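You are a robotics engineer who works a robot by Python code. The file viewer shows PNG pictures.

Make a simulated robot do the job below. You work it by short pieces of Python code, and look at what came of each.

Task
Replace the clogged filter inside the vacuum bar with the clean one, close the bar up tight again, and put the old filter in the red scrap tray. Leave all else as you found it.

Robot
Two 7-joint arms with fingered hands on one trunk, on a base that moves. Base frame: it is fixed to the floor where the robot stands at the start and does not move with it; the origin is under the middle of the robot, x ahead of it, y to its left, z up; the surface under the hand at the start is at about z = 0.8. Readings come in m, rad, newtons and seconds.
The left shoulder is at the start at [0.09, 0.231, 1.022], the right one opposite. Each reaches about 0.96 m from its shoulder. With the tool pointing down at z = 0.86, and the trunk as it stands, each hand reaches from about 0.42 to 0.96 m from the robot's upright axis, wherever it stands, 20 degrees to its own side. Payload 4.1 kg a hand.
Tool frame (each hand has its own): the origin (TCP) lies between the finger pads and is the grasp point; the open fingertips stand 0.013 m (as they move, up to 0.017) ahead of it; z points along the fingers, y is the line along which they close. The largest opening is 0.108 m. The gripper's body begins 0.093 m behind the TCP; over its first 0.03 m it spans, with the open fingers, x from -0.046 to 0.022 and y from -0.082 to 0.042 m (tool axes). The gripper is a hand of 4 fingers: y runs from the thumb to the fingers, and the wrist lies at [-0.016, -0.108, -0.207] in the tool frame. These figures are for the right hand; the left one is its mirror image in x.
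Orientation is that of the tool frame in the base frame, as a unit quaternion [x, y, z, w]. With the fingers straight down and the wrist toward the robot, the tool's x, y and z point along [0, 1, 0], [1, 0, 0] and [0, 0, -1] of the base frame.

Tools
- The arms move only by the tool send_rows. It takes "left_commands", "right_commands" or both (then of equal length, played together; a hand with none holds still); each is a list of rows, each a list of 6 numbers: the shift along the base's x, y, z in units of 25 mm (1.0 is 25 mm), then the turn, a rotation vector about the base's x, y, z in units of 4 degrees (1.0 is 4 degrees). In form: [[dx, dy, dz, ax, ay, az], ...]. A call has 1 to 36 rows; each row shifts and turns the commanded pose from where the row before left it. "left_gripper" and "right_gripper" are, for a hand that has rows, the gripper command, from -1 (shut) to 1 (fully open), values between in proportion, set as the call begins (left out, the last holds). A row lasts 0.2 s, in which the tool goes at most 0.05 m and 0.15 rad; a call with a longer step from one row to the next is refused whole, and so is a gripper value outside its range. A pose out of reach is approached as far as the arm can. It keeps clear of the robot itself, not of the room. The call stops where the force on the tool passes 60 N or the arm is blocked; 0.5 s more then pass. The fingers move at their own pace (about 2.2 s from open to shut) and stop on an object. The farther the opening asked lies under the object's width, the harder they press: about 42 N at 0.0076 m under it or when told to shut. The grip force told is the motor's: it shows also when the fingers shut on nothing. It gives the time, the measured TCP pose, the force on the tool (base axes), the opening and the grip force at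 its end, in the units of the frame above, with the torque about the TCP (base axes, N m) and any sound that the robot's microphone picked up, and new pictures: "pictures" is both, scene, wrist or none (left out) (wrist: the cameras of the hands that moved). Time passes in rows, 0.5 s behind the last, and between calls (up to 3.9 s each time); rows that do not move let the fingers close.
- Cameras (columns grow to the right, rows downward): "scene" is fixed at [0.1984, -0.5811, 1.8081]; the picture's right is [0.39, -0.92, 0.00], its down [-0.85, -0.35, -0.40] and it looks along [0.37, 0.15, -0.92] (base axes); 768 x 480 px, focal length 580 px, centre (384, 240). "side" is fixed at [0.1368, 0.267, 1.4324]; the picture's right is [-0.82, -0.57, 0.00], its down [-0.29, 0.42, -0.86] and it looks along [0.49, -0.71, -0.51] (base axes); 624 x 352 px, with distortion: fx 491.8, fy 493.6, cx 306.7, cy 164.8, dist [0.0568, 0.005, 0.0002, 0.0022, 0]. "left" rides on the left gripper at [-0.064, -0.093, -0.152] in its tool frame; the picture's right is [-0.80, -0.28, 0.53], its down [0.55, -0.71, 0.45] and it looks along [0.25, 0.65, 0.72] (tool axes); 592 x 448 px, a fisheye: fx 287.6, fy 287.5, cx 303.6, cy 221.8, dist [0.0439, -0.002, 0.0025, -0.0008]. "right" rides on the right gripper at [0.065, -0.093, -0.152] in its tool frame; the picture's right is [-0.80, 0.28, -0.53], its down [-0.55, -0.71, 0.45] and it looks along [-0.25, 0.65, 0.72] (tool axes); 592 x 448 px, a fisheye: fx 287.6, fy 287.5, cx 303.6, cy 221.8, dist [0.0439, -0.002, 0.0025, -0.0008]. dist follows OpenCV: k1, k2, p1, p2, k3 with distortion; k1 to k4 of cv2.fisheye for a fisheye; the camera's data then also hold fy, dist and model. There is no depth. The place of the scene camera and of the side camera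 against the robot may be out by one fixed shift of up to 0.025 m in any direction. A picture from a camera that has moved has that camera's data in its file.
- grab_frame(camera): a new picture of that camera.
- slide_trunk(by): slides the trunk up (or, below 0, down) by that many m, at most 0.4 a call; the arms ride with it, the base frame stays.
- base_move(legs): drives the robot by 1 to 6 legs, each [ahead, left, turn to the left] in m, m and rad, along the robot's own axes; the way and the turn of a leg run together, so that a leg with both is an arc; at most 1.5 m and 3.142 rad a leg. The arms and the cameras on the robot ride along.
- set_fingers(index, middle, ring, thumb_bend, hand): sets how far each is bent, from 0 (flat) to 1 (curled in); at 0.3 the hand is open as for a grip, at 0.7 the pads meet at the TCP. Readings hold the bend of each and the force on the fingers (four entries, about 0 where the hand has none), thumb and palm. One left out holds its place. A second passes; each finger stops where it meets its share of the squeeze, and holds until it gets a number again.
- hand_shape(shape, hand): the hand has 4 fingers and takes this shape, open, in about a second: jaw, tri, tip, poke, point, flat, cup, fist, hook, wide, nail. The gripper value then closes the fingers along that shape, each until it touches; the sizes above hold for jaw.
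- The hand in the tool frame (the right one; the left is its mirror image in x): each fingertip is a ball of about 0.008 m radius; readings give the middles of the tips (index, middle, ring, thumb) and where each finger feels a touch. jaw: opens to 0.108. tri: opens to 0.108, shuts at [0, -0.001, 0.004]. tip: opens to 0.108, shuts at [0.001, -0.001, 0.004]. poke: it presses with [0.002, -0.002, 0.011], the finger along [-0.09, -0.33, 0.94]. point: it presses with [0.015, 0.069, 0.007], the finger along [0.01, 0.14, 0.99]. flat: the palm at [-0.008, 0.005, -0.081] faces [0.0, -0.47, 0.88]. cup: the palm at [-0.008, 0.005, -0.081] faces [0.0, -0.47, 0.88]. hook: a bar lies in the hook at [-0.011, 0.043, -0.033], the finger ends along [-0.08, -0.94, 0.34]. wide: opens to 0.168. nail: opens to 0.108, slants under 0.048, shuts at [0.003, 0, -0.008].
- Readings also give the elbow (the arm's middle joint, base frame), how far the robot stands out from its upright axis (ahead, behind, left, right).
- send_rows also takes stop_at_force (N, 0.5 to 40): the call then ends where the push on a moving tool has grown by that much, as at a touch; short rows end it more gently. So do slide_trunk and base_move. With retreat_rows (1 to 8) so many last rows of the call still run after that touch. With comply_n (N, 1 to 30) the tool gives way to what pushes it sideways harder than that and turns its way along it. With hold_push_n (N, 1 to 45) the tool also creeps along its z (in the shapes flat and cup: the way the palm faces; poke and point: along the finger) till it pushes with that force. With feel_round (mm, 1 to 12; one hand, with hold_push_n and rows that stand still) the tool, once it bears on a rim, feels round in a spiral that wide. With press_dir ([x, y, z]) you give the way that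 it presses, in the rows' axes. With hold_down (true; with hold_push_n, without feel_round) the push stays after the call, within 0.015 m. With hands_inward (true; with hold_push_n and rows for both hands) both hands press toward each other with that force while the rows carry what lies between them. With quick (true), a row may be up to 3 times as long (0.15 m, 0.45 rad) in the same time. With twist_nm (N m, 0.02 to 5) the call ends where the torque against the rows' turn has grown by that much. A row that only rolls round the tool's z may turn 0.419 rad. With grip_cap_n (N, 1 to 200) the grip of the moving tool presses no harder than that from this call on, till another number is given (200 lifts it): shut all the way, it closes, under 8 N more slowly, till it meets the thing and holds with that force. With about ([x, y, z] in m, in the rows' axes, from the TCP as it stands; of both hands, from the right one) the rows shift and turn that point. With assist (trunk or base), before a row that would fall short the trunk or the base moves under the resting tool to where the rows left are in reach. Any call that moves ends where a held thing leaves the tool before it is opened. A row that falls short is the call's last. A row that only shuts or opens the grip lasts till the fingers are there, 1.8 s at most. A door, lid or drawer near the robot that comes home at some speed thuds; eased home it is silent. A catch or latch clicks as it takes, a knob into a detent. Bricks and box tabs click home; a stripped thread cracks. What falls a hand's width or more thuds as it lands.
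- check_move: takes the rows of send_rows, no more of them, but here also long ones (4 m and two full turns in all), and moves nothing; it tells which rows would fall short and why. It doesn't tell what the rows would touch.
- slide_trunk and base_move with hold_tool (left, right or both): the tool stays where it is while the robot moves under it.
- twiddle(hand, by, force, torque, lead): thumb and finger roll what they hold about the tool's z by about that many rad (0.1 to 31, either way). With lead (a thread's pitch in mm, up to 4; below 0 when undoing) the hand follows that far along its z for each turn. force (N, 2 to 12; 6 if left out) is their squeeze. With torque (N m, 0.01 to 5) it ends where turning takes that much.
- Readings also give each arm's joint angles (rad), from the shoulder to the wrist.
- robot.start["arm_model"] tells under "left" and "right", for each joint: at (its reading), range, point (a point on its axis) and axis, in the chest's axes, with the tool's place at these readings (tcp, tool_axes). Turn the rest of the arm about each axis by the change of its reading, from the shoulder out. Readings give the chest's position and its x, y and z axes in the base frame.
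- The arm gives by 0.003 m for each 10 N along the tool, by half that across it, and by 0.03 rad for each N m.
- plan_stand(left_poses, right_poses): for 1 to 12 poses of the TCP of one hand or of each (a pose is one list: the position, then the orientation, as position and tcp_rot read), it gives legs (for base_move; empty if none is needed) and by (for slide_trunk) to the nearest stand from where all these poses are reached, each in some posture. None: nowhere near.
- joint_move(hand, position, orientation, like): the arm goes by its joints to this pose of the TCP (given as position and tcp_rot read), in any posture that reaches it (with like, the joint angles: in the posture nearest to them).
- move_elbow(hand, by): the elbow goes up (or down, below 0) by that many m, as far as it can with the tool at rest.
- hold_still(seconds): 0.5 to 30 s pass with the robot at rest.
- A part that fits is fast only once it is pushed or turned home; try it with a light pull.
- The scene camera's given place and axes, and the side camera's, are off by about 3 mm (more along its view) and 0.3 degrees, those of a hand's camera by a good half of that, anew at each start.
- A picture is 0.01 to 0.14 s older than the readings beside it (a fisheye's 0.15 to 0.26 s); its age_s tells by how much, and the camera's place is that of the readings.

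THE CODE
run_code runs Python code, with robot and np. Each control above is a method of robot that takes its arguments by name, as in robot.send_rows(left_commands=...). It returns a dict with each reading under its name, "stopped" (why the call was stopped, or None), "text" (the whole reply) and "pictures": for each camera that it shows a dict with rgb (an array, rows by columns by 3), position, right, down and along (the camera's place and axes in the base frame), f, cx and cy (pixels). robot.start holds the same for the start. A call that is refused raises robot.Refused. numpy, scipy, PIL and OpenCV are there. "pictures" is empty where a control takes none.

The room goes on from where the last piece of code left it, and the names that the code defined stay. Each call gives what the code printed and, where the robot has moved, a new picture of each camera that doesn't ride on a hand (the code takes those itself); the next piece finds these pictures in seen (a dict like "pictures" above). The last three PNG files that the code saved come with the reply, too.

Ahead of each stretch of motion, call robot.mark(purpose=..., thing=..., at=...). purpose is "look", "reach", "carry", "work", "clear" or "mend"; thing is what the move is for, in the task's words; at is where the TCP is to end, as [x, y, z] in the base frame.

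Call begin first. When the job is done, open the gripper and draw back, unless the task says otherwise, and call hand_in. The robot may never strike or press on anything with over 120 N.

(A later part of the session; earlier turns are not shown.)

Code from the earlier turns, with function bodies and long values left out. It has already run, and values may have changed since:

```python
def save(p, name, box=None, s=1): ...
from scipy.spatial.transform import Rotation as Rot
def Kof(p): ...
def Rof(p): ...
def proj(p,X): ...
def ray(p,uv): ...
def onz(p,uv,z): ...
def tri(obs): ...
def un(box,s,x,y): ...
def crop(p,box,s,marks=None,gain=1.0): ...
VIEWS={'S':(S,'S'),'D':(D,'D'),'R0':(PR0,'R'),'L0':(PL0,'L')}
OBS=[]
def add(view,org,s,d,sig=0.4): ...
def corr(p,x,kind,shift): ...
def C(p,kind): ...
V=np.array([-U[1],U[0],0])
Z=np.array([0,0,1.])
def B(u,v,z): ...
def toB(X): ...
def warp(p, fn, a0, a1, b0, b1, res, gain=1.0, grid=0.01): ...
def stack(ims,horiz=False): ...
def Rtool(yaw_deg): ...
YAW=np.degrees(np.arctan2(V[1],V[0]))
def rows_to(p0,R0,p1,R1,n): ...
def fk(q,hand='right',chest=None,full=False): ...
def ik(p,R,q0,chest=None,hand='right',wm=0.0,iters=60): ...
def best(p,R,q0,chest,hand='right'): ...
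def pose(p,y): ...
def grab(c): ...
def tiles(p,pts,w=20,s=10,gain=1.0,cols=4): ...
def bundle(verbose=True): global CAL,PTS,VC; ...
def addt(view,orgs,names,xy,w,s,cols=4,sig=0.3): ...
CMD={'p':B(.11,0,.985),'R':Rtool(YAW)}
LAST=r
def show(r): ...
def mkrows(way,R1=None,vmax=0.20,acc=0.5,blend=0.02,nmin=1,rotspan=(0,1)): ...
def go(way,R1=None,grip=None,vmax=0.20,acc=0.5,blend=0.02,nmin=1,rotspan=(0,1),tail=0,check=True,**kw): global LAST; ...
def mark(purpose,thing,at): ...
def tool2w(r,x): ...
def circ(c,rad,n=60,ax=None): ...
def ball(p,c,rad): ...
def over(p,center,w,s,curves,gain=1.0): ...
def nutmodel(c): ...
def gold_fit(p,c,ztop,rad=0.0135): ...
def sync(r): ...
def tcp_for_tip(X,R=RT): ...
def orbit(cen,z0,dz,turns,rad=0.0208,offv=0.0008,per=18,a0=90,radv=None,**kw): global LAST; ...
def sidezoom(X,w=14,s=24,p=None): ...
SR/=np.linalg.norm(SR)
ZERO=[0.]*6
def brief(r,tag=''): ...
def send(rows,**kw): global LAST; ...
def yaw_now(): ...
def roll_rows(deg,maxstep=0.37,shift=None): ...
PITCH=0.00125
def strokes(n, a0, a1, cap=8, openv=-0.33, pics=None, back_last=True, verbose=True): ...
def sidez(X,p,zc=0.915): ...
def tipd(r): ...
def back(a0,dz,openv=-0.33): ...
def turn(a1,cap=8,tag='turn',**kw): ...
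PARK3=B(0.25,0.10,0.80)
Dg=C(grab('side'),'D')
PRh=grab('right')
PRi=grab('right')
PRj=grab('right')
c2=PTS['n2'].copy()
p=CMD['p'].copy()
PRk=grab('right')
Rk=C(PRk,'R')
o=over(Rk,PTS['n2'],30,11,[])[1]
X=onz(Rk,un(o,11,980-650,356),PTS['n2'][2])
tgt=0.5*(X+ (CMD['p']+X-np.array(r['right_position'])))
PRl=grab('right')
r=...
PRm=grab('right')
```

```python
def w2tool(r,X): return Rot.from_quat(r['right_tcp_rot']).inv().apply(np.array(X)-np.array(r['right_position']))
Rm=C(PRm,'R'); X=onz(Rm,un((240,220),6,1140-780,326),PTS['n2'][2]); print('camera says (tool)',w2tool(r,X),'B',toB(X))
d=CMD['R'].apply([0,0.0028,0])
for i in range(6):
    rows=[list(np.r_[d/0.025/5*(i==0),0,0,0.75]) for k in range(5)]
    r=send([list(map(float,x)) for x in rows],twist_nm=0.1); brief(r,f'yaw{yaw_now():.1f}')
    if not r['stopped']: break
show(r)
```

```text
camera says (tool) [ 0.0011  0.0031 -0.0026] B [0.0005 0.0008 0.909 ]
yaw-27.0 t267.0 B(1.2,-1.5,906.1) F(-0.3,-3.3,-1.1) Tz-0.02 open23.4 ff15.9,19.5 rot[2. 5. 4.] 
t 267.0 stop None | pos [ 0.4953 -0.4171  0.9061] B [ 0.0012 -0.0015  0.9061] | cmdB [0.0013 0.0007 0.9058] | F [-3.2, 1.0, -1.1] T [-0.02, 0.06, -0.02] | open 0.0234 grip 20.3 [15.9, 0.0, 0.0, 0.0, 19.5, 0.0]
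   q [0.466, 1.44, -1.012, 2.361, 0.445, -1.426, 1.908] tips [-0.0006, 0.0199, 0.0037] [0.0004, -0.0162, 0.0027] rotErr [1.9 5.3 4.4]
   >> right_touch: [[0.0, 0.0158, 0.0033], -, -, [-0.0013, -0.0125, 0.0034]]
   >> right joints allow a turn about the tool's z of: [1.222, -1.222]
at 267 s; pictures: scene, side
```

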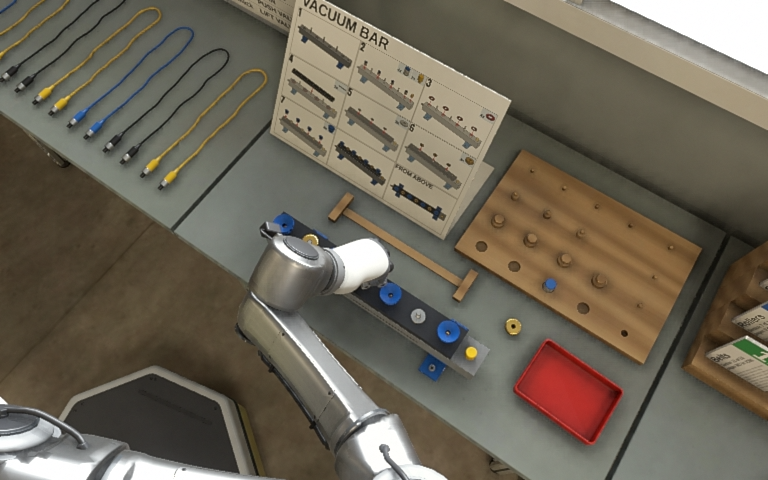

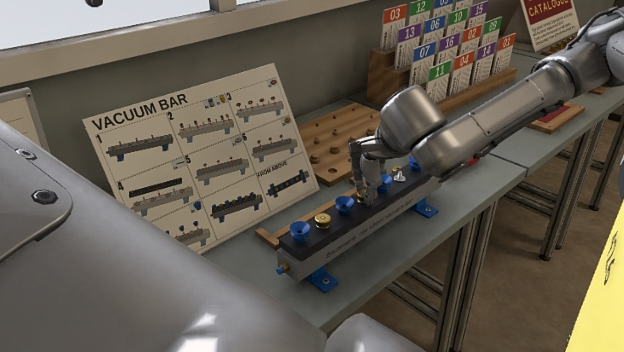

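```python
def nut_h(X,p=None):
    # centre height of the bright top face in the side view
    p=C(grab('side'),'D') if p is None else p
    im=np.array(warp(p,lambda a,b:np.array([X[0],X[1],0])+a*SR+b*Z,-0.008,0.008,0.890,0.935,0.0001,1.0,grid=0)).astype(float)
    g=(im[...,0]+im[...,1])/2-im[...,2]; prof=g.mean(1); zz=0.935-0.0001*np.arange(len(prof))
    return p,prof,zz
def edges(prof,zz):
    th=0.5*(np.percentile(prof,92)+np.percentile(prof,10)); idx=np.where(prof>th)[0]
    return round(zz[idx[0]]*1000,1),round(zz[idx[-1]]*1000,1)
print('start',edges(*nut_h(PTS['n2'],Dg)[1:]))
CMD['p']=B(0.0006,0.0008,CMD['p'][2]) if False else CMD['p']
r=send(roll_rows(50-yaw_now())); brief(r,'first')
log2=[]
def rec(X,log):
    p,prof,zz=nut_h(X); log.append((p,grab('right'),LAST)); t=LAST.get('right_touch'); print('      top edges',edges(prof,zz),'touch',t[0],t[3])
rec(PTS['n2'],log2)
for i in range(10):
    back(-50,PITCH*100/360); turn(50,tag=f'turn{i+2}'); rec(PTS['n2'],log2)
stack([sidez(PTS['n2'],log2[k][0]) for k in (0,5,10)],True).save('a.png')
stack([crop(log2[k][1],(240,220,370,350),4,gain=1.6) for k in (0,5,10)],True).save('b.png')
```

```text
start (np.float64(916.1), np.float64(898.1))
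first t268.7 B(2.3,0.1,906.4) F(3.0,-2.2,-0.2) Tz-0.01 open23.0 ff15.5,19.1 rot[ 0. -9.  4.] 
      top edges (np.float64(916.3), np.float64(898.7)) touch [0.0002, 0.0151, 0.0044] [0.0004, -0.0116, 0.0029]
turn2 td39.0 t274.4 B(2.4,-0.5,906.9) F(0.6,0.8,1.5) Tz-0.01 open23.3 ff6.4,7.3 rot[-1. -2.  4.] 
      top edges (np.float64(916.7), np.float64(898.9)) touch [0.0002, 0.0134, 0.0041] [0.0004, -0.0128, 0.0028]
turn3 td37.6 t280.8 B(1.5,-0.2,906.7) F(1.7,2.5,-0.5) Tz-0.01 open24.5 ff6.5,6.4 rot[-2. -8. -2.] 
      top edges (np.float64(930.4), np.float64(899.1)) touch [0.0005, 0.0139, 0.0042] [0.0001, -0.0128, 0.0033]
turn4 td38.6 t286.8 B(2.6,-3.0,906.1) F(3.5,-2.2,0.1) Tz-0.05 open24.9 ff4.6,8.7 rot[-6.  1.  4.] 
      top edges (np.float64(917.1), np.float64(899.2)) touch [0.0002, 0.0147, 0.0029] [0.0002, -0.0122, 0.0032]
turn5 td37.1 t293.0 B(1.5,-0.5,908.2) F(0.1,0.5,1.4) Tz-0.03 open23.8 ff7.0,7.4 rot[ 3. -4. -1.] 
      top edges (np.float64(917.7), np.float64(899.6)) touch [-0.0004, 0.0145, 0.004] [-0.0002, -0.0129, 0.0027]
turn6 td38.3 t298.7 B(0.6,-0.8,908.7) F(1.2,1.3,-0.1) Tz-0.03 open21.8 ff7.1,6.8 rot[ 3. -4.  1.] 
      top edges (np.float64(930.3), np.float64(900.2)) touch [0.0, 0.0132, 0.0048] [-0.0002, -0.0142, 0.0027]
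turn7 td37.6 t304.5 B(0.9,-0.9,908.8) F(2.4,-1.0,-0.2) Tz-0.03 open22.5 ff5.7,8.0 rot[ 5. -9.  1.] 
      top edges (np.float64(930.1), np.float64(900.4)) touch [-0.0006, 0.0139, 0.0043] [-0.0011, -0.0127, 0.003]
turn8 td39.3 t310.3 B(1.3,-0.4,908.6) F(1.4,0.3,0.0) Tz-0.02 open24.7 ff6.3,7.1 rot[ 0. -4. -1.] 
      top edges (np.float64(918.8), np.float64(900.5)) touch [0.001, 0.014, 0.0052] [-0.0015, -0.0128, 0.0038]
turn9 td38.4 t316.9 B(2.0,-0.6,907.5) F(0.3,2.1,0.0) Tz-0.06 open23.1 ff7.2,5.6 rot[ 2. -5. -2.] 
      top edges (np.float64(930.5), np.float64(900.9)) touch [-0.0002, 0.0141, 0.0043] [-0.0002, -0.0128, 0.0032]
turn10 td39.0 t322.6 B(1.9,0.5,910.3) F(0.5,0.2,-0.3) Tz-0.03 open22.1 ff4.3,5.4 rot[-1. -6.  1.] 
      top edges (np.float64(930.5), np.float64(900.9)) touch [0.0004, 0.0142, 0.0047] [0.0002, -0.0137, 0.0027]
turn11 td38.4 t328.4 B(1.4,-0.9,909.4) F(1.1,2.0,0.2) Tz-0.02 open24.1 ff7.9,6.9 rot[ 4. -6.  1.] 
      top edges (np.float64(930.9), np.float64(901.1)) touch [0.0002, 0.0134, 0.0035] [-0.0001, -0.0132, 0.0028]
at 328 s; pictures: scene, side, a.png, b.png
```

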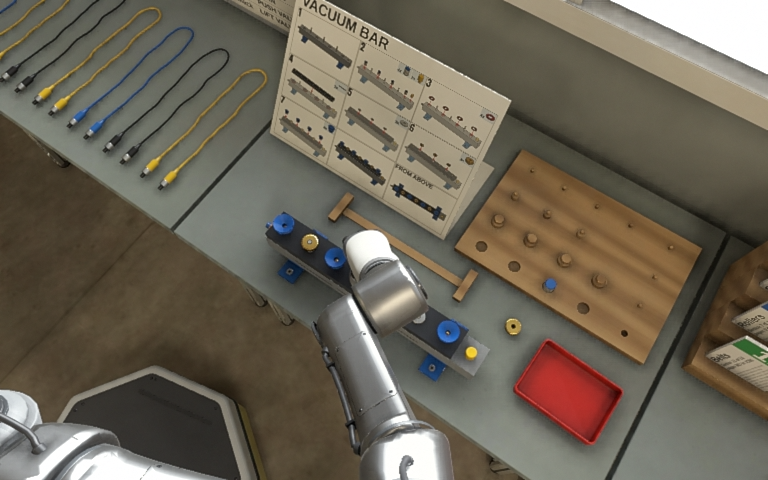

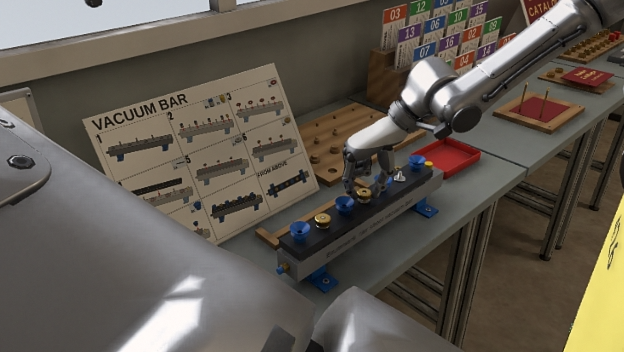

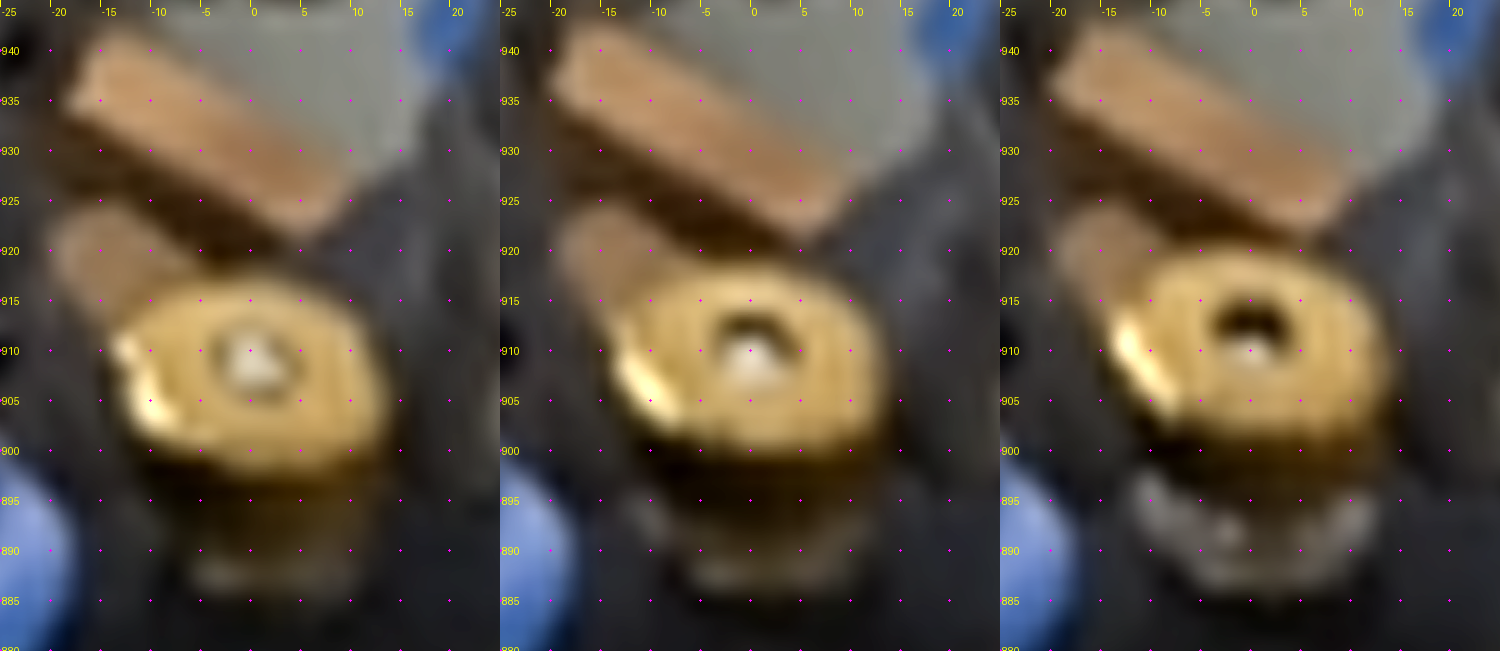

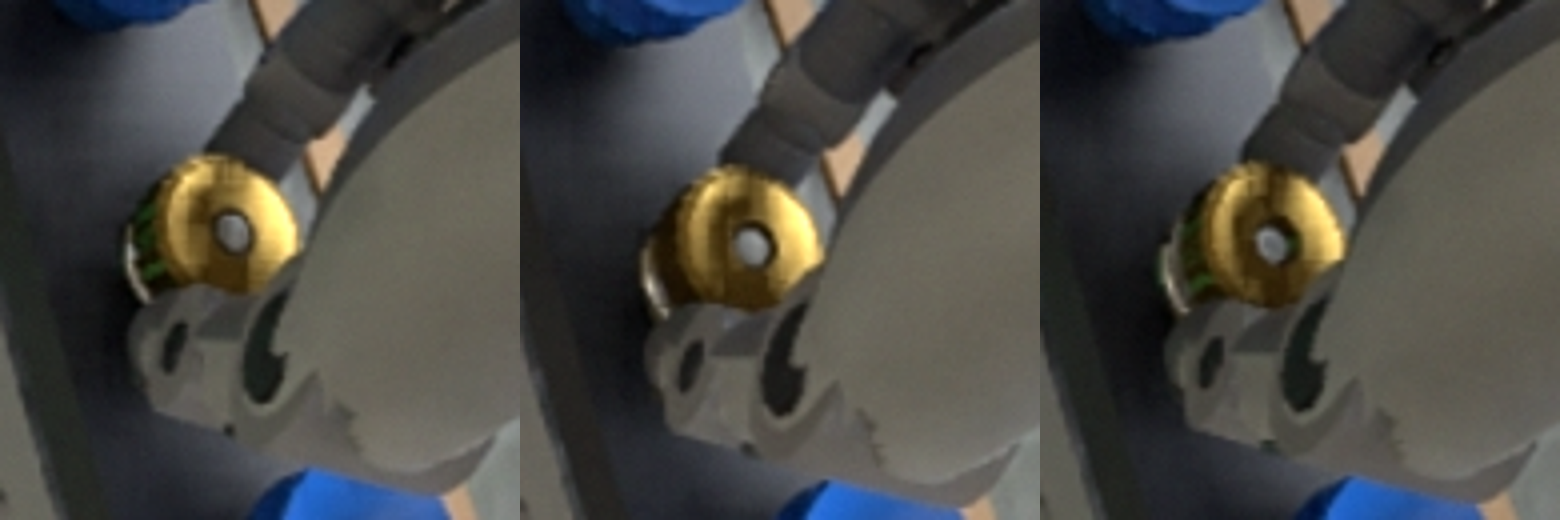

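```python
print(LAST['chest position'],LAST['trunk travel left (down, up)'])
def low_edge(X,p=None):
    p,prof,zz=nut_h(X,p); m=(zz<0.912); 
    hi=np.percentile(prof[(zz>0.900)&(zz<0.922)],85); lo=prof[zz<0.8965].min(); th=0.5*(hi+lo)
    idx=np.where((prof>th)&m)[0]; return p,zz[idx[-1]]*1000
def turn_pull(a1,pull=0.0016,cap=8,tag=''):
    r=send([ZERO]+roll_rows(a1-yaw_now(),shift=[0,0,pull]),right_gripper=-1.0,grip_cap_n=cap)
    brief(r,tag+f' td{tipd(r)*1000:.1f}')
    if np.linalg.norm(r['right_force'])>12 or not 0.035<tipd(r)<0.043 or r['stopped']: raise RuntimeError('check')
    return r
e0=low_edge(PTS['n2'],Dg)[1]; prev=low_edge(PTS['n2'],log2[-1][0])[1]; print('base',e0,'now',prev)
pulled=0
for i in range(9):
    back(-50,0.00029-pulled); turn_pull(50,tag=f'turn{i+12}'); pulled=0.0016
    p,e=low_edge(PTS['n2']); log2.append((p,grab('right'),LAST)); print('     rise',round(e-e0,2))
    if e-prev>0.9: break
    prev=e
stack([sidez(PTS['n2'],log2[k][0]) for k in (-3,-2,-1)],True).save('a.png')
stack([crop(log2[k][1],(240,220,370,350),4,gain=1.6) for k in (-3,-2,-1)],True).save('b.png')
```

```text
[0.0047, -0.0025, 1.2534] [-0.758, 0.182]
base 898.0 now 900.9000000000001
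turn12 td36.7 t334.2 B(1.7,0.6,910.0) F(-2.1,1.6,-4.6) Tz-0.01 open24.8 ff7.6,5.6 rot[ 0. -4.  1.] 
     rise 3.1
turn13 td38.2 t340.0 B(0.8,-1.2,909.8) F(-0.9,0.8,-4.0) Tz-0.02 open22.4 ff7.7,6.0 rot[ 2. -1. -1.] 
     rise 3.3
turn14 td37.6 t346.4 B(2.6,0.8,910.9) F(-0.9,0.6,-2.4) Tz0.00 open22.4 ff7.8,6.3 rot[ 2. -1.  4.] 
     rise 3.8
turn15 td38.2 t352.0 B(2.2,-0.6,912.0) F(-0.5,-0.4,-2.3) Tz-0.03 open25.3 ff6.9,6.1 rot[-3. -1.  4.] 
     rise 4.1
turn16 td37.5 t357.4 B(1.6,-0.2,913.0) F(1.1,2.5,-0.7) Tz0.04 open23.1 ff7.0,5.5 rot[-2. -4. -1.] 
     rise 5.2
at 357 s; pictures: scene, side, a.png, b.png
```

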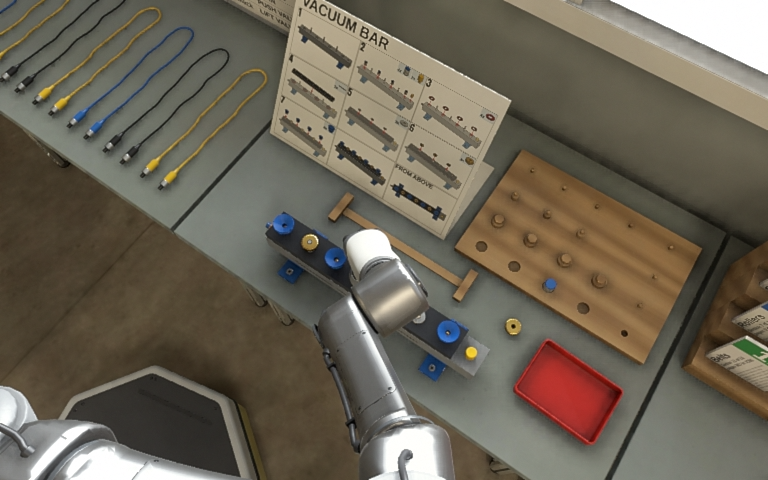

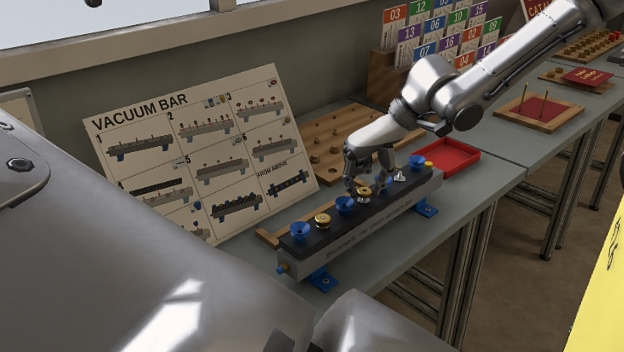

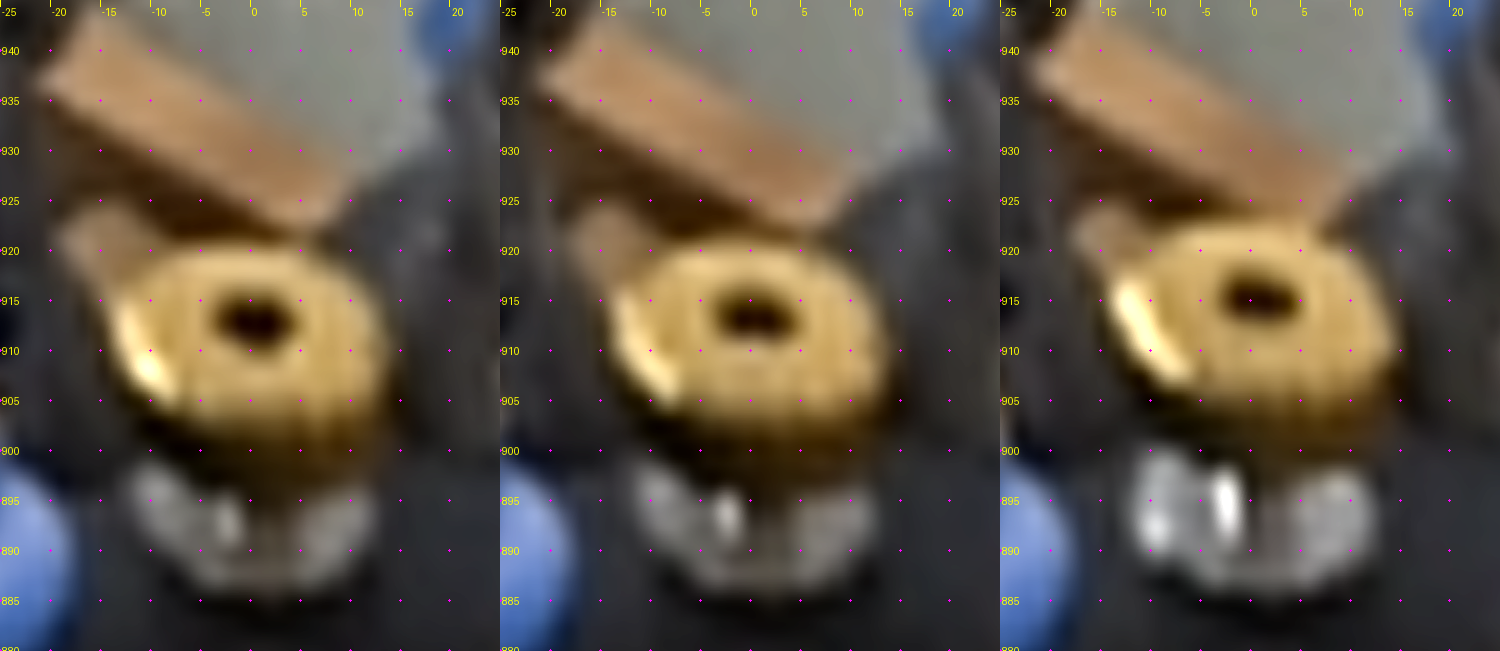

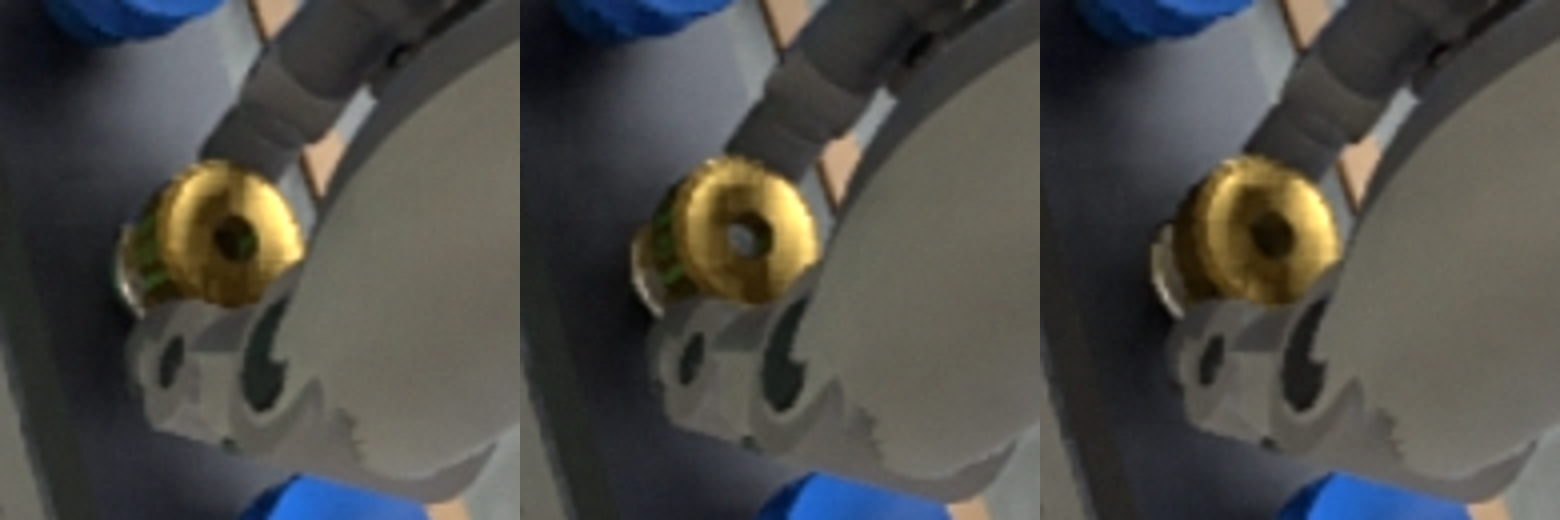

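```python
PARK2=B(-0.325,0.08,0.80); PARK1=B(-0.27,0.08,0.80)
mark('carry','middle thumb nut',PARK2+[0,0,0.013])
p=CMD['p'].copy()
r=go([p+[0,0,0.014]],vmax=0.03,stop_at_force=5)
assert not r['stopped']
p=CMD['p'].copy()
r=go([p+[0,0,0.03]+0.01*V,B(-0.32,0.08,0.95),PARK2+[0,0,0.024]],Rtool(YAW+15),blend=0.07,rotspan=(0.05,0.7))
r=go([PARK2+[0,0,0.004]],vmax=0.02,stop_at_force=2.5)
PRi=grab('right'); crop(PRi,(240,220,370,350),6,gain=1.6).save('a.png')
```

```text
t 358.6 stop None | pos [ 0.4951 -0.4182  0.9267] B [ 0.0023 -0.0015  0.9267] | cmdB [0.0013 0.0007 0.9263] | F [0.2, 0.3, 0.4] T [0.02, 0.0, 0.0] | open 0.024 grip 3.7 [2.8, 0.0, 0.1, 0.1, 2.9, 0.1]
   q [1.107, 1.737, -1.745, 2.208, 1.121, -0.255, 0.291] tips [0.0001, 0.0187, 0.0043] [-0.0009, -0.0197, 0.003] rotErr [-0.9 -1.8 -3.3]
   >> right_touch: [[0.0002, 0.0147, 0.0047], -, -, [0.0002, -0.0139, 0.0026]]
   >> right joints allow a turn about the tool's z of: [0.0, 0.0]
t 362.3 stop None | pos [ 0.6402 -0.1122  0.8251] B [-0.3267  0.0788  0.8251] | cmdB [-0.325  0.08   0.824] | F [-1.1, -0.2, -0.7] T [-0.02, 0.02, 0.0] | open 0.021 grip 4.0 [3.1, 0.0, 0.1, 0.0, 3.1, 0.0]
   q [1.009, 0.771, -1.538, 1.85, 0.375, -1.127, 1.607] tips [-0.0006, 0.0189, 0.0058] [-0.0009, -0.0197, 0.003] rotErr [-1.4 -1.5  3.9]
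   >> right_touch: [[-0.0008, 0.0148, 0.0053], -, -, [-0.0001, -0.0139, 0.0037]]
   >> right joints allow a turn about the tool's z of: [1.92, -6.283]
t 364.0 stop stopped in row 6 (right hand): the force on the tool changed by as much as was asked; the commanded pose now lies on the row's line, as far along as the tool got | pos [ 0.6405 -0.1141  0.8129] B [-0.3249  0.0795  0.8129] | cmdB [-0.3249  0.0795  0.8129] | F [-0.3, -0.2, 0.3] T [0.0, 0.0, 0.03] | open 0.0247 grip 4.5 [4.5, 0.0, 0.1, 0.0, 4.0, 0.0]
   q [0.99, 0.759, -1.538, 1.822, 0.358, -1.112, 1.604] tips [0.0003, 0.0189, 0.0041] [-0.0009, -0.0197, 0.003] rotErr [-1.4 -1.5 -0.3]
   >> right_touch: [[-0.0008, 0.0142, 0.0052], -, -, [-0.0001, -0.014, 0.0027]]
   >> right joints allow a turn about the tool's z of: [1.92, -6.283]
   >> stopped in row 6 (right hand): the force on the tool changed by as much as was asked; the commanded pose now lies on the row's line, as far along as the tool got
at 364 s; pictures: scene, side, a.png
```

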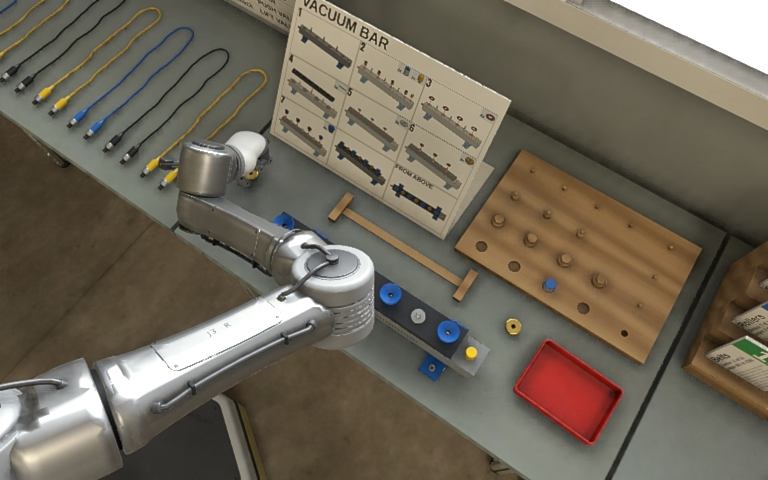

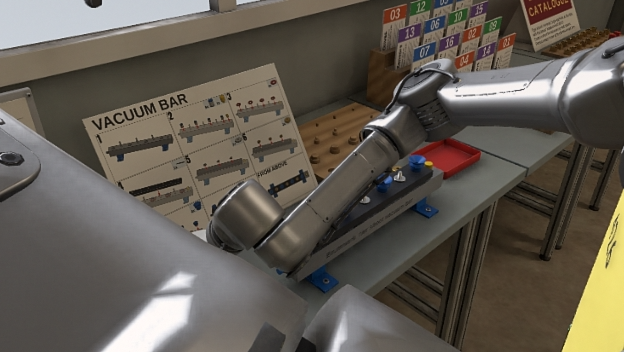

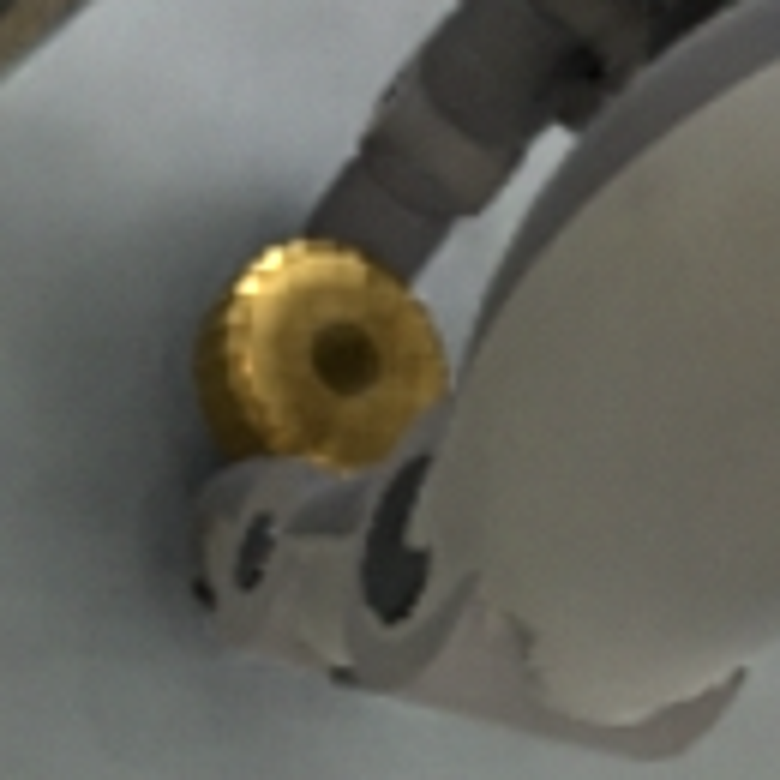

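```python
REL2=(CMD['p'].copy(),CMD['R'])
mark('clear','middle thumb nut',CMD['p']+[0,0,0.02])
r=send([ZERO],right_gripper=-0.2); brief(r)
PRj2=grab('right'); rj2=r
c1=PTS['n1'].copy()
mark('reach','left thumb nut',[c1[0],c1[1],0.906])
p=CMD['p'].copy()
way=[p+[0,0,0.135],B(-0.11,0.0005,0.952),B(-0.11,0.0005,0.932)]
rows,_,_=mkrows(way,Rtool(YAW-50),blend=0.06,rotspan=(0.25,0.9))
print(len(rows),robot.check_move(right_commands=rows+[[0,0,-1.05,0,0,0]]+[[0,0,0,0,0,25/4]]*4+[[0,0,0,0,0,-25/4]]*4)['text'][:500])
```

```text
t365.7 B(-325.0,79.1,813.2) F(-0.0,-0.8,0.0) Tz0.02 open42.9 ff0.1,0.1 rot[ 1. -1.  4.] 
22 every row is in reach
right fingertips at the last pose, as now bent (base frame): [[0.533, -0.334, 0.903], [0.509, -0.309, 0.958], [0.492, -0.314, 0.967], [0.503, -0.283, 0.904]]
at 366 s; pictures: scene, side
```

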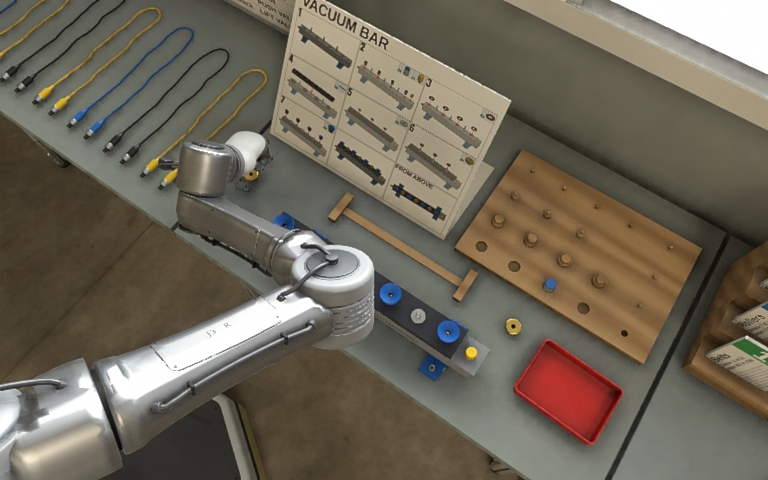

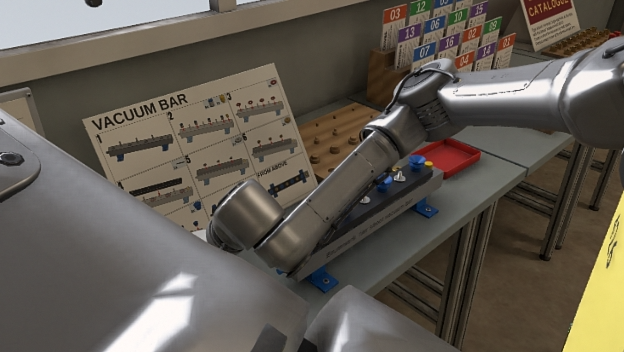

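```python
r=go(way,Rtool(YAW-50),blend=0.06,rotspan=(0.25,0.9))
PRn=grab('right'); Rn=C(PRn,'R')
im,o=over(Rn,PTS['n1'],30,11,nutmodel(PTS['n1'])[:1],1.6); im.save('a.png'); print(o); save(PRn,'b.png',None,2)
```

```text
t 370.5 stop None | pos [ 0.5204 -0.3087  0.9333] B [-0.11    0.0012  0.9333] | cmdB [-0.11    0.0005  0.932 ] | F [-0.1, 0.2, -0.9] T [-0.01, -0.02, 0.0] | open 0.0432 grip 0.0 [0.0, 0.1, 0.0, 0.0, 0.1, 0.0]
   q [0.958, 1.127, -1.354, 2.354, 0.761, -1.913, 2.496] tips [0.0, 0.0295, 0.0047] [-0.002, -0.0302, 0.0027] rotErr [-4.9  2.9  6.5]
   >> right joints allow a turn about the tool's z of: [0.524, -1.92]
(250, 261)
at 371 s; pictures: scene, side, a.png, b.png
```

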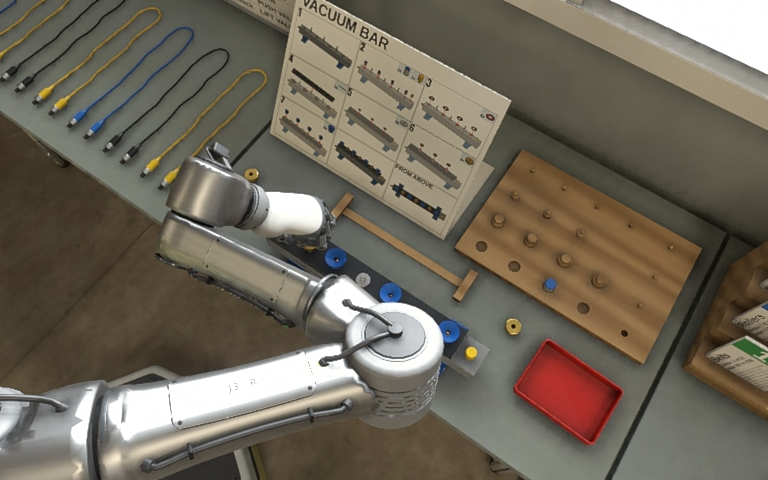

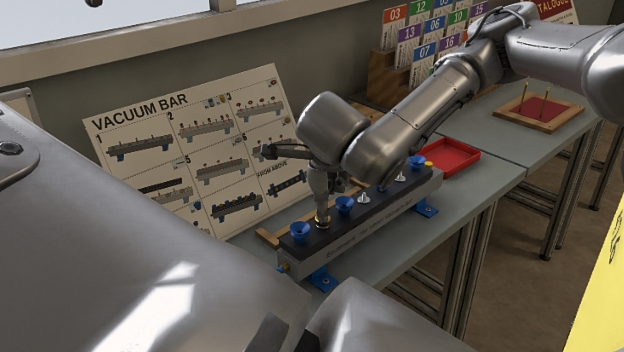

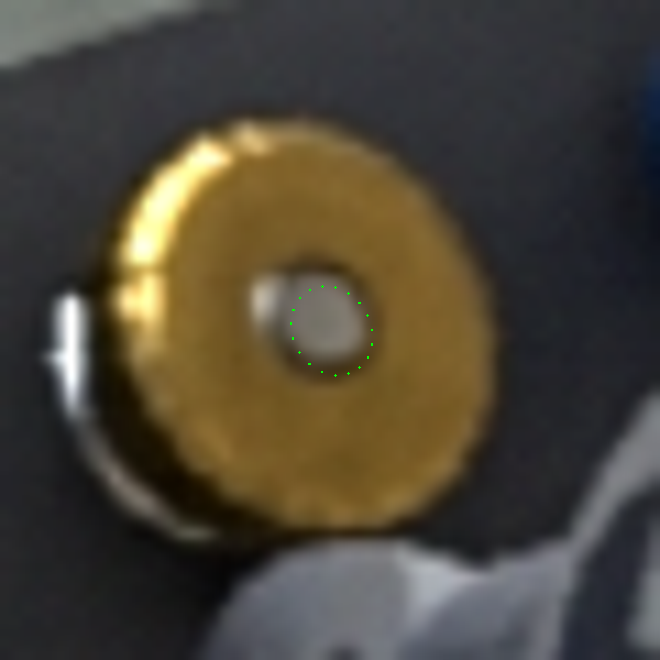

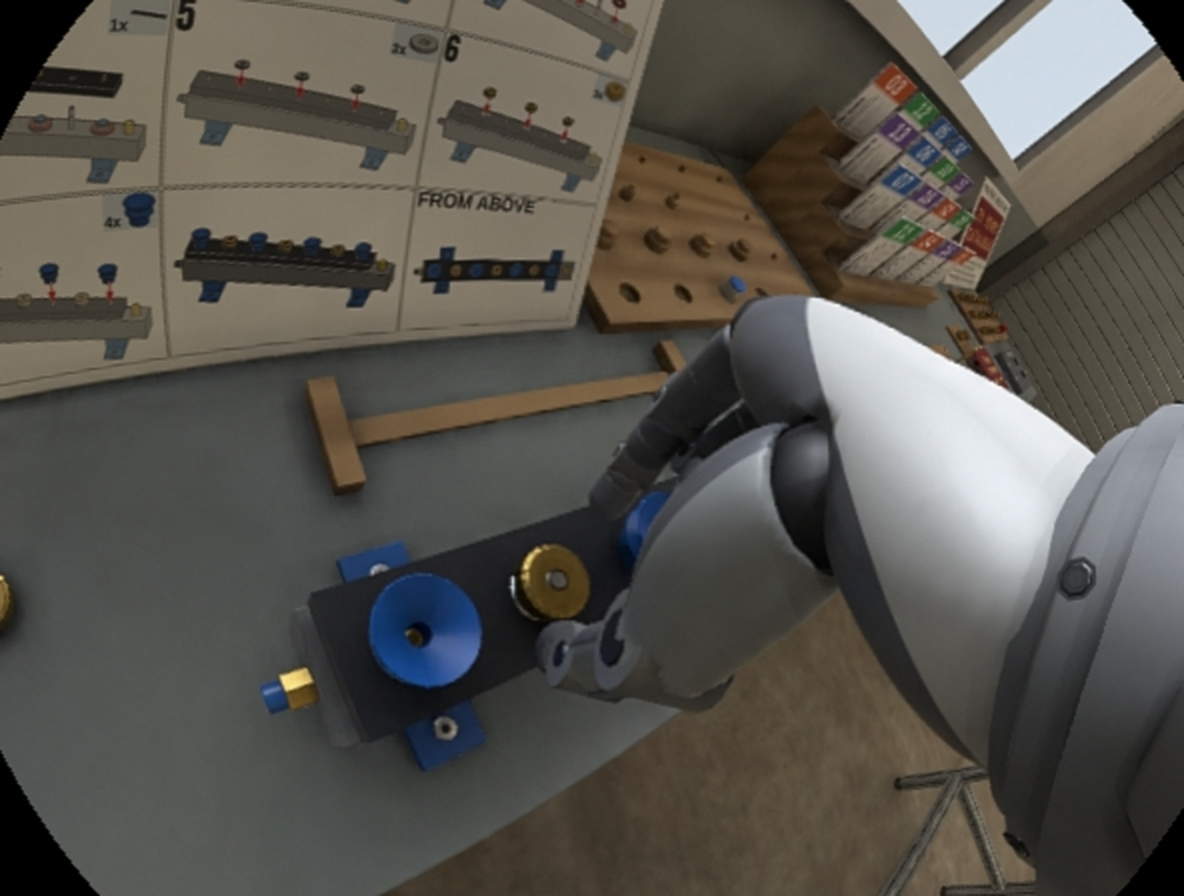

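```python
VIEWS['Rn']=(PRn,'R'); OBS.append(('Rn','n1',np.array(un(o,11,327,317)),0.3))
add('Rn',(0,0),2,dict(boltL=(446,728),h1=(630,293),h2=(684,294),filt=(738,282),inut=(615,91),iwash=(424,43),icup=(139,209),k3=(49,273),k4=(108,272),m1=(489,93),m2=(531,108),m3=(568,122)),0.5)
print(LAST['chest position'])
tgt=B(-0.1095,0.0006,0.906)
r=go([tgt],grip=-0.3,nmin=4)
mark('work','left thumb nut',tgt+[0,0,0.005])
e0=low_edge(PTS['n1'],Dg)[1]
log1=[]
for i in range(14):
    if i: back(-50,0.0003)
    r=turn(50,cap=15 if i==0 else 8,tag=f'turn{i+1}')
    p,e=low_edge(PTS['n1']); log1.append((p,grab('right'),LAST)); t=LAST['right_touch']; print('     rise',round(e-e0,2),t[0],t[3])
prev=e; pulled=0
for i in range(6):
    back(-50,0.0003-pulled); turn_pull(50,tag=f'turn{i+15}'); pulled=0.0016
    p,e=low_edge(PTS['n1']); log1.append((p,grab('right'),LAST)); print('     rise',round(e-e0,2))
    if e-prev>0.85 or LAST['right_force'][2]>-1.2: break
    prev=e
stack([sidez(PTS['n1'],log1[k][0]) for k in (-3,-2,-1)],True).save('a.png')
stack([crop(log1[k][1],(240,220,370,350),4,gain=1.6) for k in (-3,-2,-1)],True).save('b.png')
```

```text
[0.0067, -0.001, 1.2571]
t 371.8 stop None | pos [ 0.5184 -0.3081  0.9066] B [-0.1102 -0.0009  0.9066] | cmdB [-0.1095  0.0006  0.906 ] | F [0.4, 0.3, 0.2] T [0.03, 0.03, 0.0] | open 0.0397 grip 0.0 [0.0, 0.0, 0.0, 0.1, 0.0, 0.0]
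   q [0.946, 1.112, -1.401, 2.325, 0.717, -1.878, 2.51] tips [0.0, 0.0256, 0.0046] [-0.0015, -0.0268, 0.0023] rotErr [-4.9  2.9  6.5]
   >> right joints allow a turn about the tool's z of: [0.524, -2.094]
turn1 td37.9 t374.7 B(-108.3,-0.0,905.7) F(3.5,1.0,0.1) Tz-0.02 open24.5 ff12.0,14.0 rot[0. 0. 6.] 
     rise 0.5 [-0.0003, 0.014, 0.004] [-0.0011, -0.0138, 0.0031]
turn2 td38.0 t380.4 B(-108.5,-0.2,906.9) F(2.8,-0.6,0.2) Tz-0.05 open24.5 ff5.3,8.0 rot[ 0. -4.  6.] 
     rise 0.6 [0.0004, 0.0139, 0.0048] [-0.0006, -0.0128, 0.0031]
turn3 td37.5 t386.3 B(-110.1,-1.0,907.2) F(3.1,0.5,0.4) Tz-0.05 open24.3 ff6.0,7.5 rot[ 2. -1.  8.] 
     rise 0.9 [-0.0001, 0.0139, 0.0042] [0.0004, -0.0128, 0.003]
turn4 td40.0 t392.1 B(-109.0,0.6,908.2) F(1.4,0.7,0.3) Tz-0.03 open24.4 ff6.7,7.4 rot[-4. -3.  1.] 
     rise 1.3 [-0.0001, 0.0136, 0.0043] [-0.0006, -0.0142, 0.0024]
turn5 td39.9 t398.0 B(-108.9,0.6,908.2) F(0.0,0.8,0.7) Tz-0.03 open22.2 ff7.7,7.2 rot[ 2. -1. -1.] 
     rise 1.6 [-0.0003, 0.0132, 0.0046] [-0.0002, -0.014, 0.0029]
turn6 td37.6 t403.9 B(-107.8,0.7,908.9) F(2.0,-0.1,-0.2) Tz-0.05 open26.0 ff5.3,7.5 rot[-4. -0. -1.] 
     rise 1.8 [-0.0003, 0.0134, 0.0041] [0.0001, -0.0126, 0.004]
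turn7 td40.3 t409.7 B(-108.0,0.9,909.3) F(2.0,3.1,0.9) Tz0.02 open22.9 ff7.3,6.7 rot[-1. -2.  1.] 
     rise 2.3 [0.0004, 0.0135, 0.0039] [0.0002, -0.0125, 0.0031]
turn8 td38.3 t416.5 B(-108.3,0.4,910.3) F(2.7,-2.3,0.7) Tz0.00 open24.8 ff4.6,8.4 rot[-1.  3. -2.] 
     rise 2.5 [0.0, 0.0143, 0.0036] [-0.0005, -0.0127, 0.0028]
turn9 td39.5 t422.4 B(-108.3,-0.2,909.8) F(2.4,-1.2,-0.4) Tz-0.06 open25.5 ff5.5,7.7 rot[-3. -1. -1.] 
     rise 2.8 [0.0001, 0.0127, 0.0042] [0.0, -0.0147, 0.0028]
turn10 td38.8 t428.2 B(-109.3,0.6,909.6) F(1.5,-1.2,0.8) Tz-0.01 open25.9 ff4.2,6.0 rot[-4. -5.  4.] 
     rise 2.9 [-0.0001, 0.0129, 0.0045] [-0.0015, -0.0137, 0.003]
turn11 td38.4 t434.0 B(-110.1,-0.2,911.0) F(1.0,-1.8,-0.1) Tz-0.03 open20.5 ff6.9,8.4 rot[-2. -4.  6.] 
     rise 3.0 [0.0002, 0.0135, 0.0052] [-0.0002, -0.0145, 0.0024]
turn12 td38.3 t440.0 B(-109.7,0.7,910.7) F(1.2,-0.7,0.4) Tz0.00 open23.5 ff6.2,7.8 rot[-1.  3.  1.] 
     rise 3.4 [-0.0009, 0.0141, 0.0034] [-0.0006, -0.0147, 0.0028]
turn13 td38.9 t445.9 B(-109.4,-1.5,911.8) F(0.1,-1.6,0.3) Tz-0.05 open25.6 ff5.4,7.7 rot[-3. -1.  1.] 
     rise 4.0 [-0.0002, 0.0145, 0.0038] [-0.0006, -0.0123, 0.0035]
turn14 td38.5 t452.2 B(-108.4,-0.0,910.4) F(1.6,-4.2,-1.1) Tz-0.03 open25.8 ff4.7,8.2 rot[-1. -2.  1.] 
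     rise 4.0 [0.0003, 0.0134, 0.0036] [-0.0002, -0.0136, 0.0027]
turn15 td39.6 t458.1 B(-109.4,-0.8,911.9) F(1.2,-3.6,-0.1) Tz-0.03 open24.5 ff4.7,7.7 rot[-4. -0.  4.] 
     rise 4.4
at 458 s; pictures: scene, side, a.png, b.png
```

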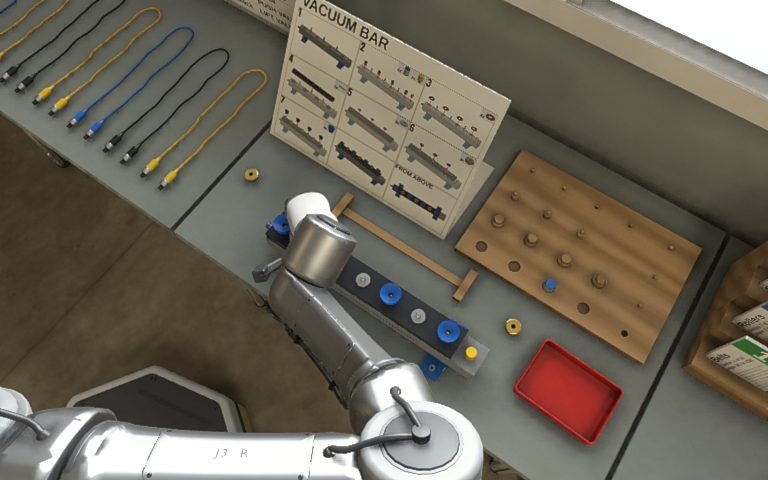

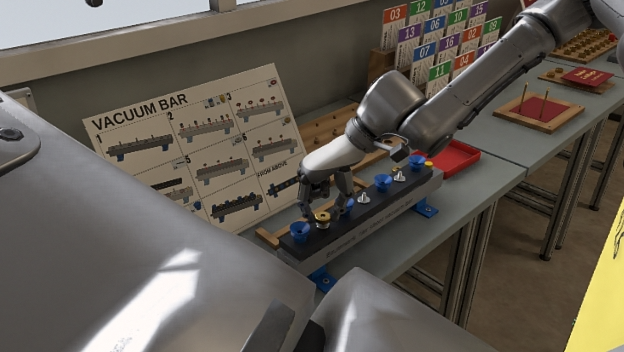

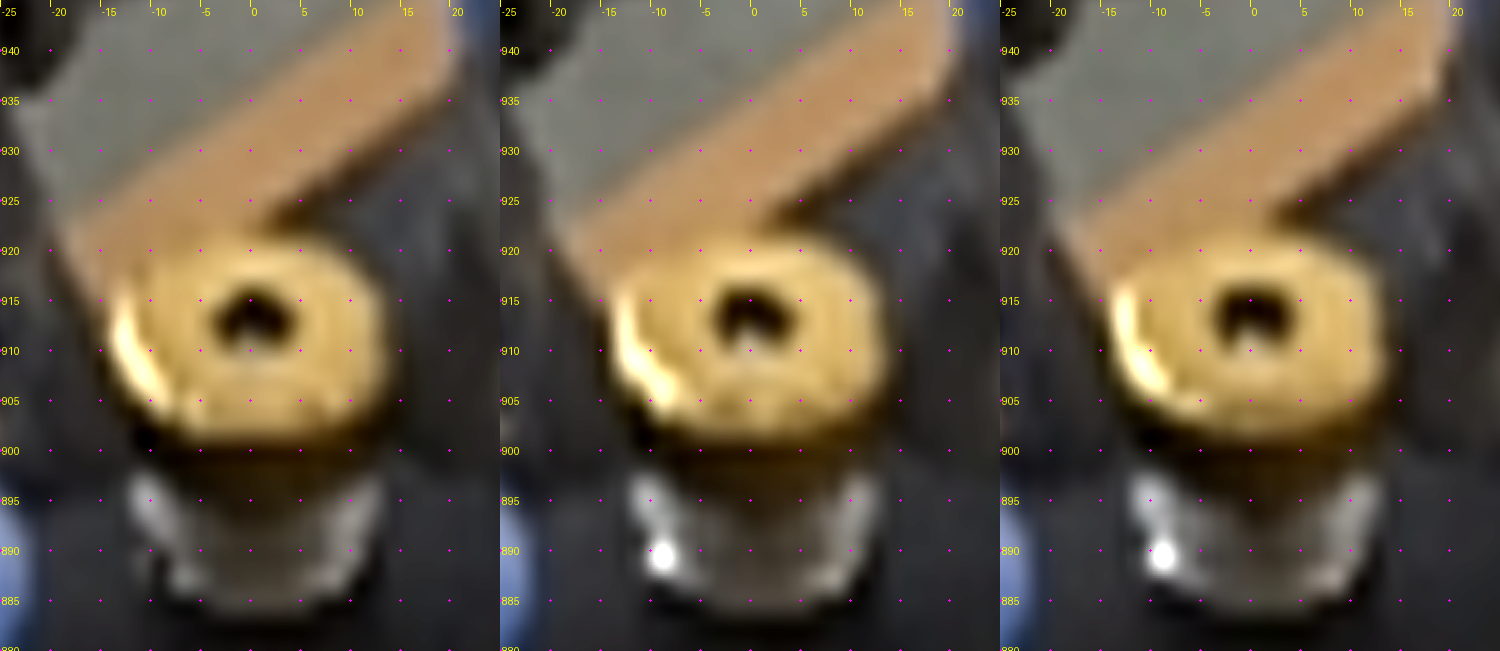

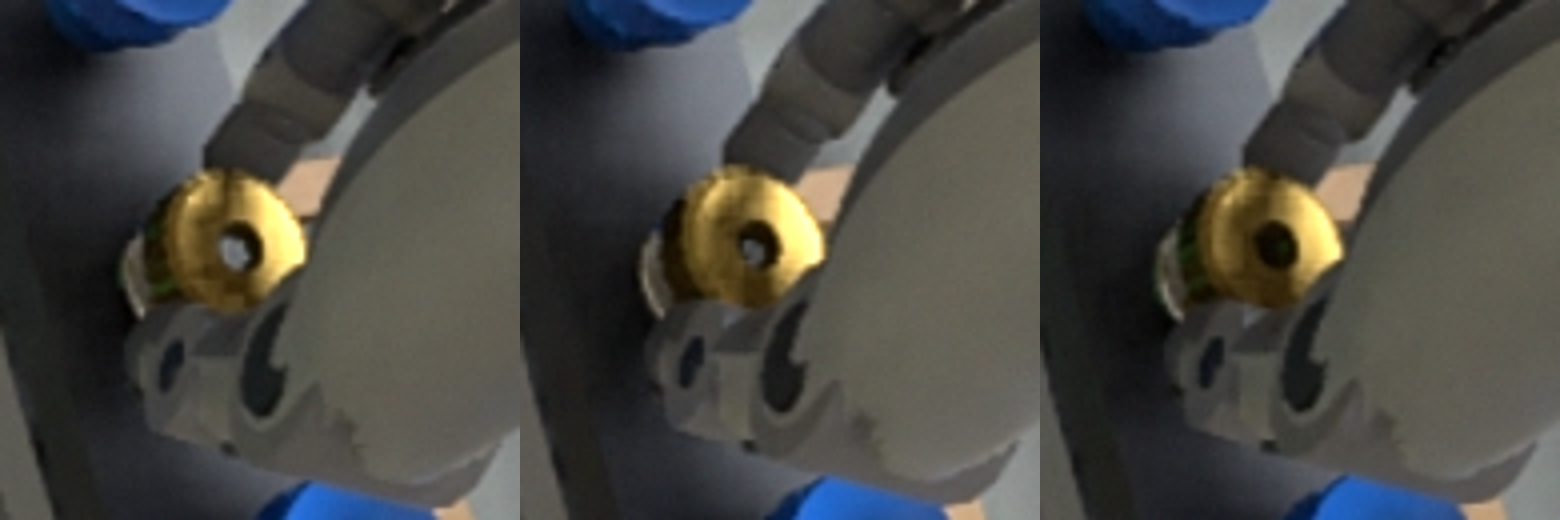

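```python
back(-50,0.0003-0.0016); turn_pull(50,pull=0.0026,tag='turn16')
p,e=low_edge(PTS['n1']); log1.append((p,grab('right'),LAST)); print('     rise',round(e-e0,2), LAST['chest position'])
stack([sidez(PTS['n1'],log1[k][0]) for k in (-2,-1)],True).save('a.png')
stack([crop(log1[k][1],(240,220,370,350),4,gain=1.6) for k in (-2,-1)],True).save('b.png')
```

```text
turn16 td38.3 t464.2 B(-109.5,-0.4,913.9) F(0.7,-1.3,0.3) Tz-0.02 open26.0 ff4.8,6.8 rot[-4. -3.  1.] 
     rise 5.6 [0.0054, -0.0014, 1.2568]
at 464 s; pictures: scene, side, a.png, b.png
```

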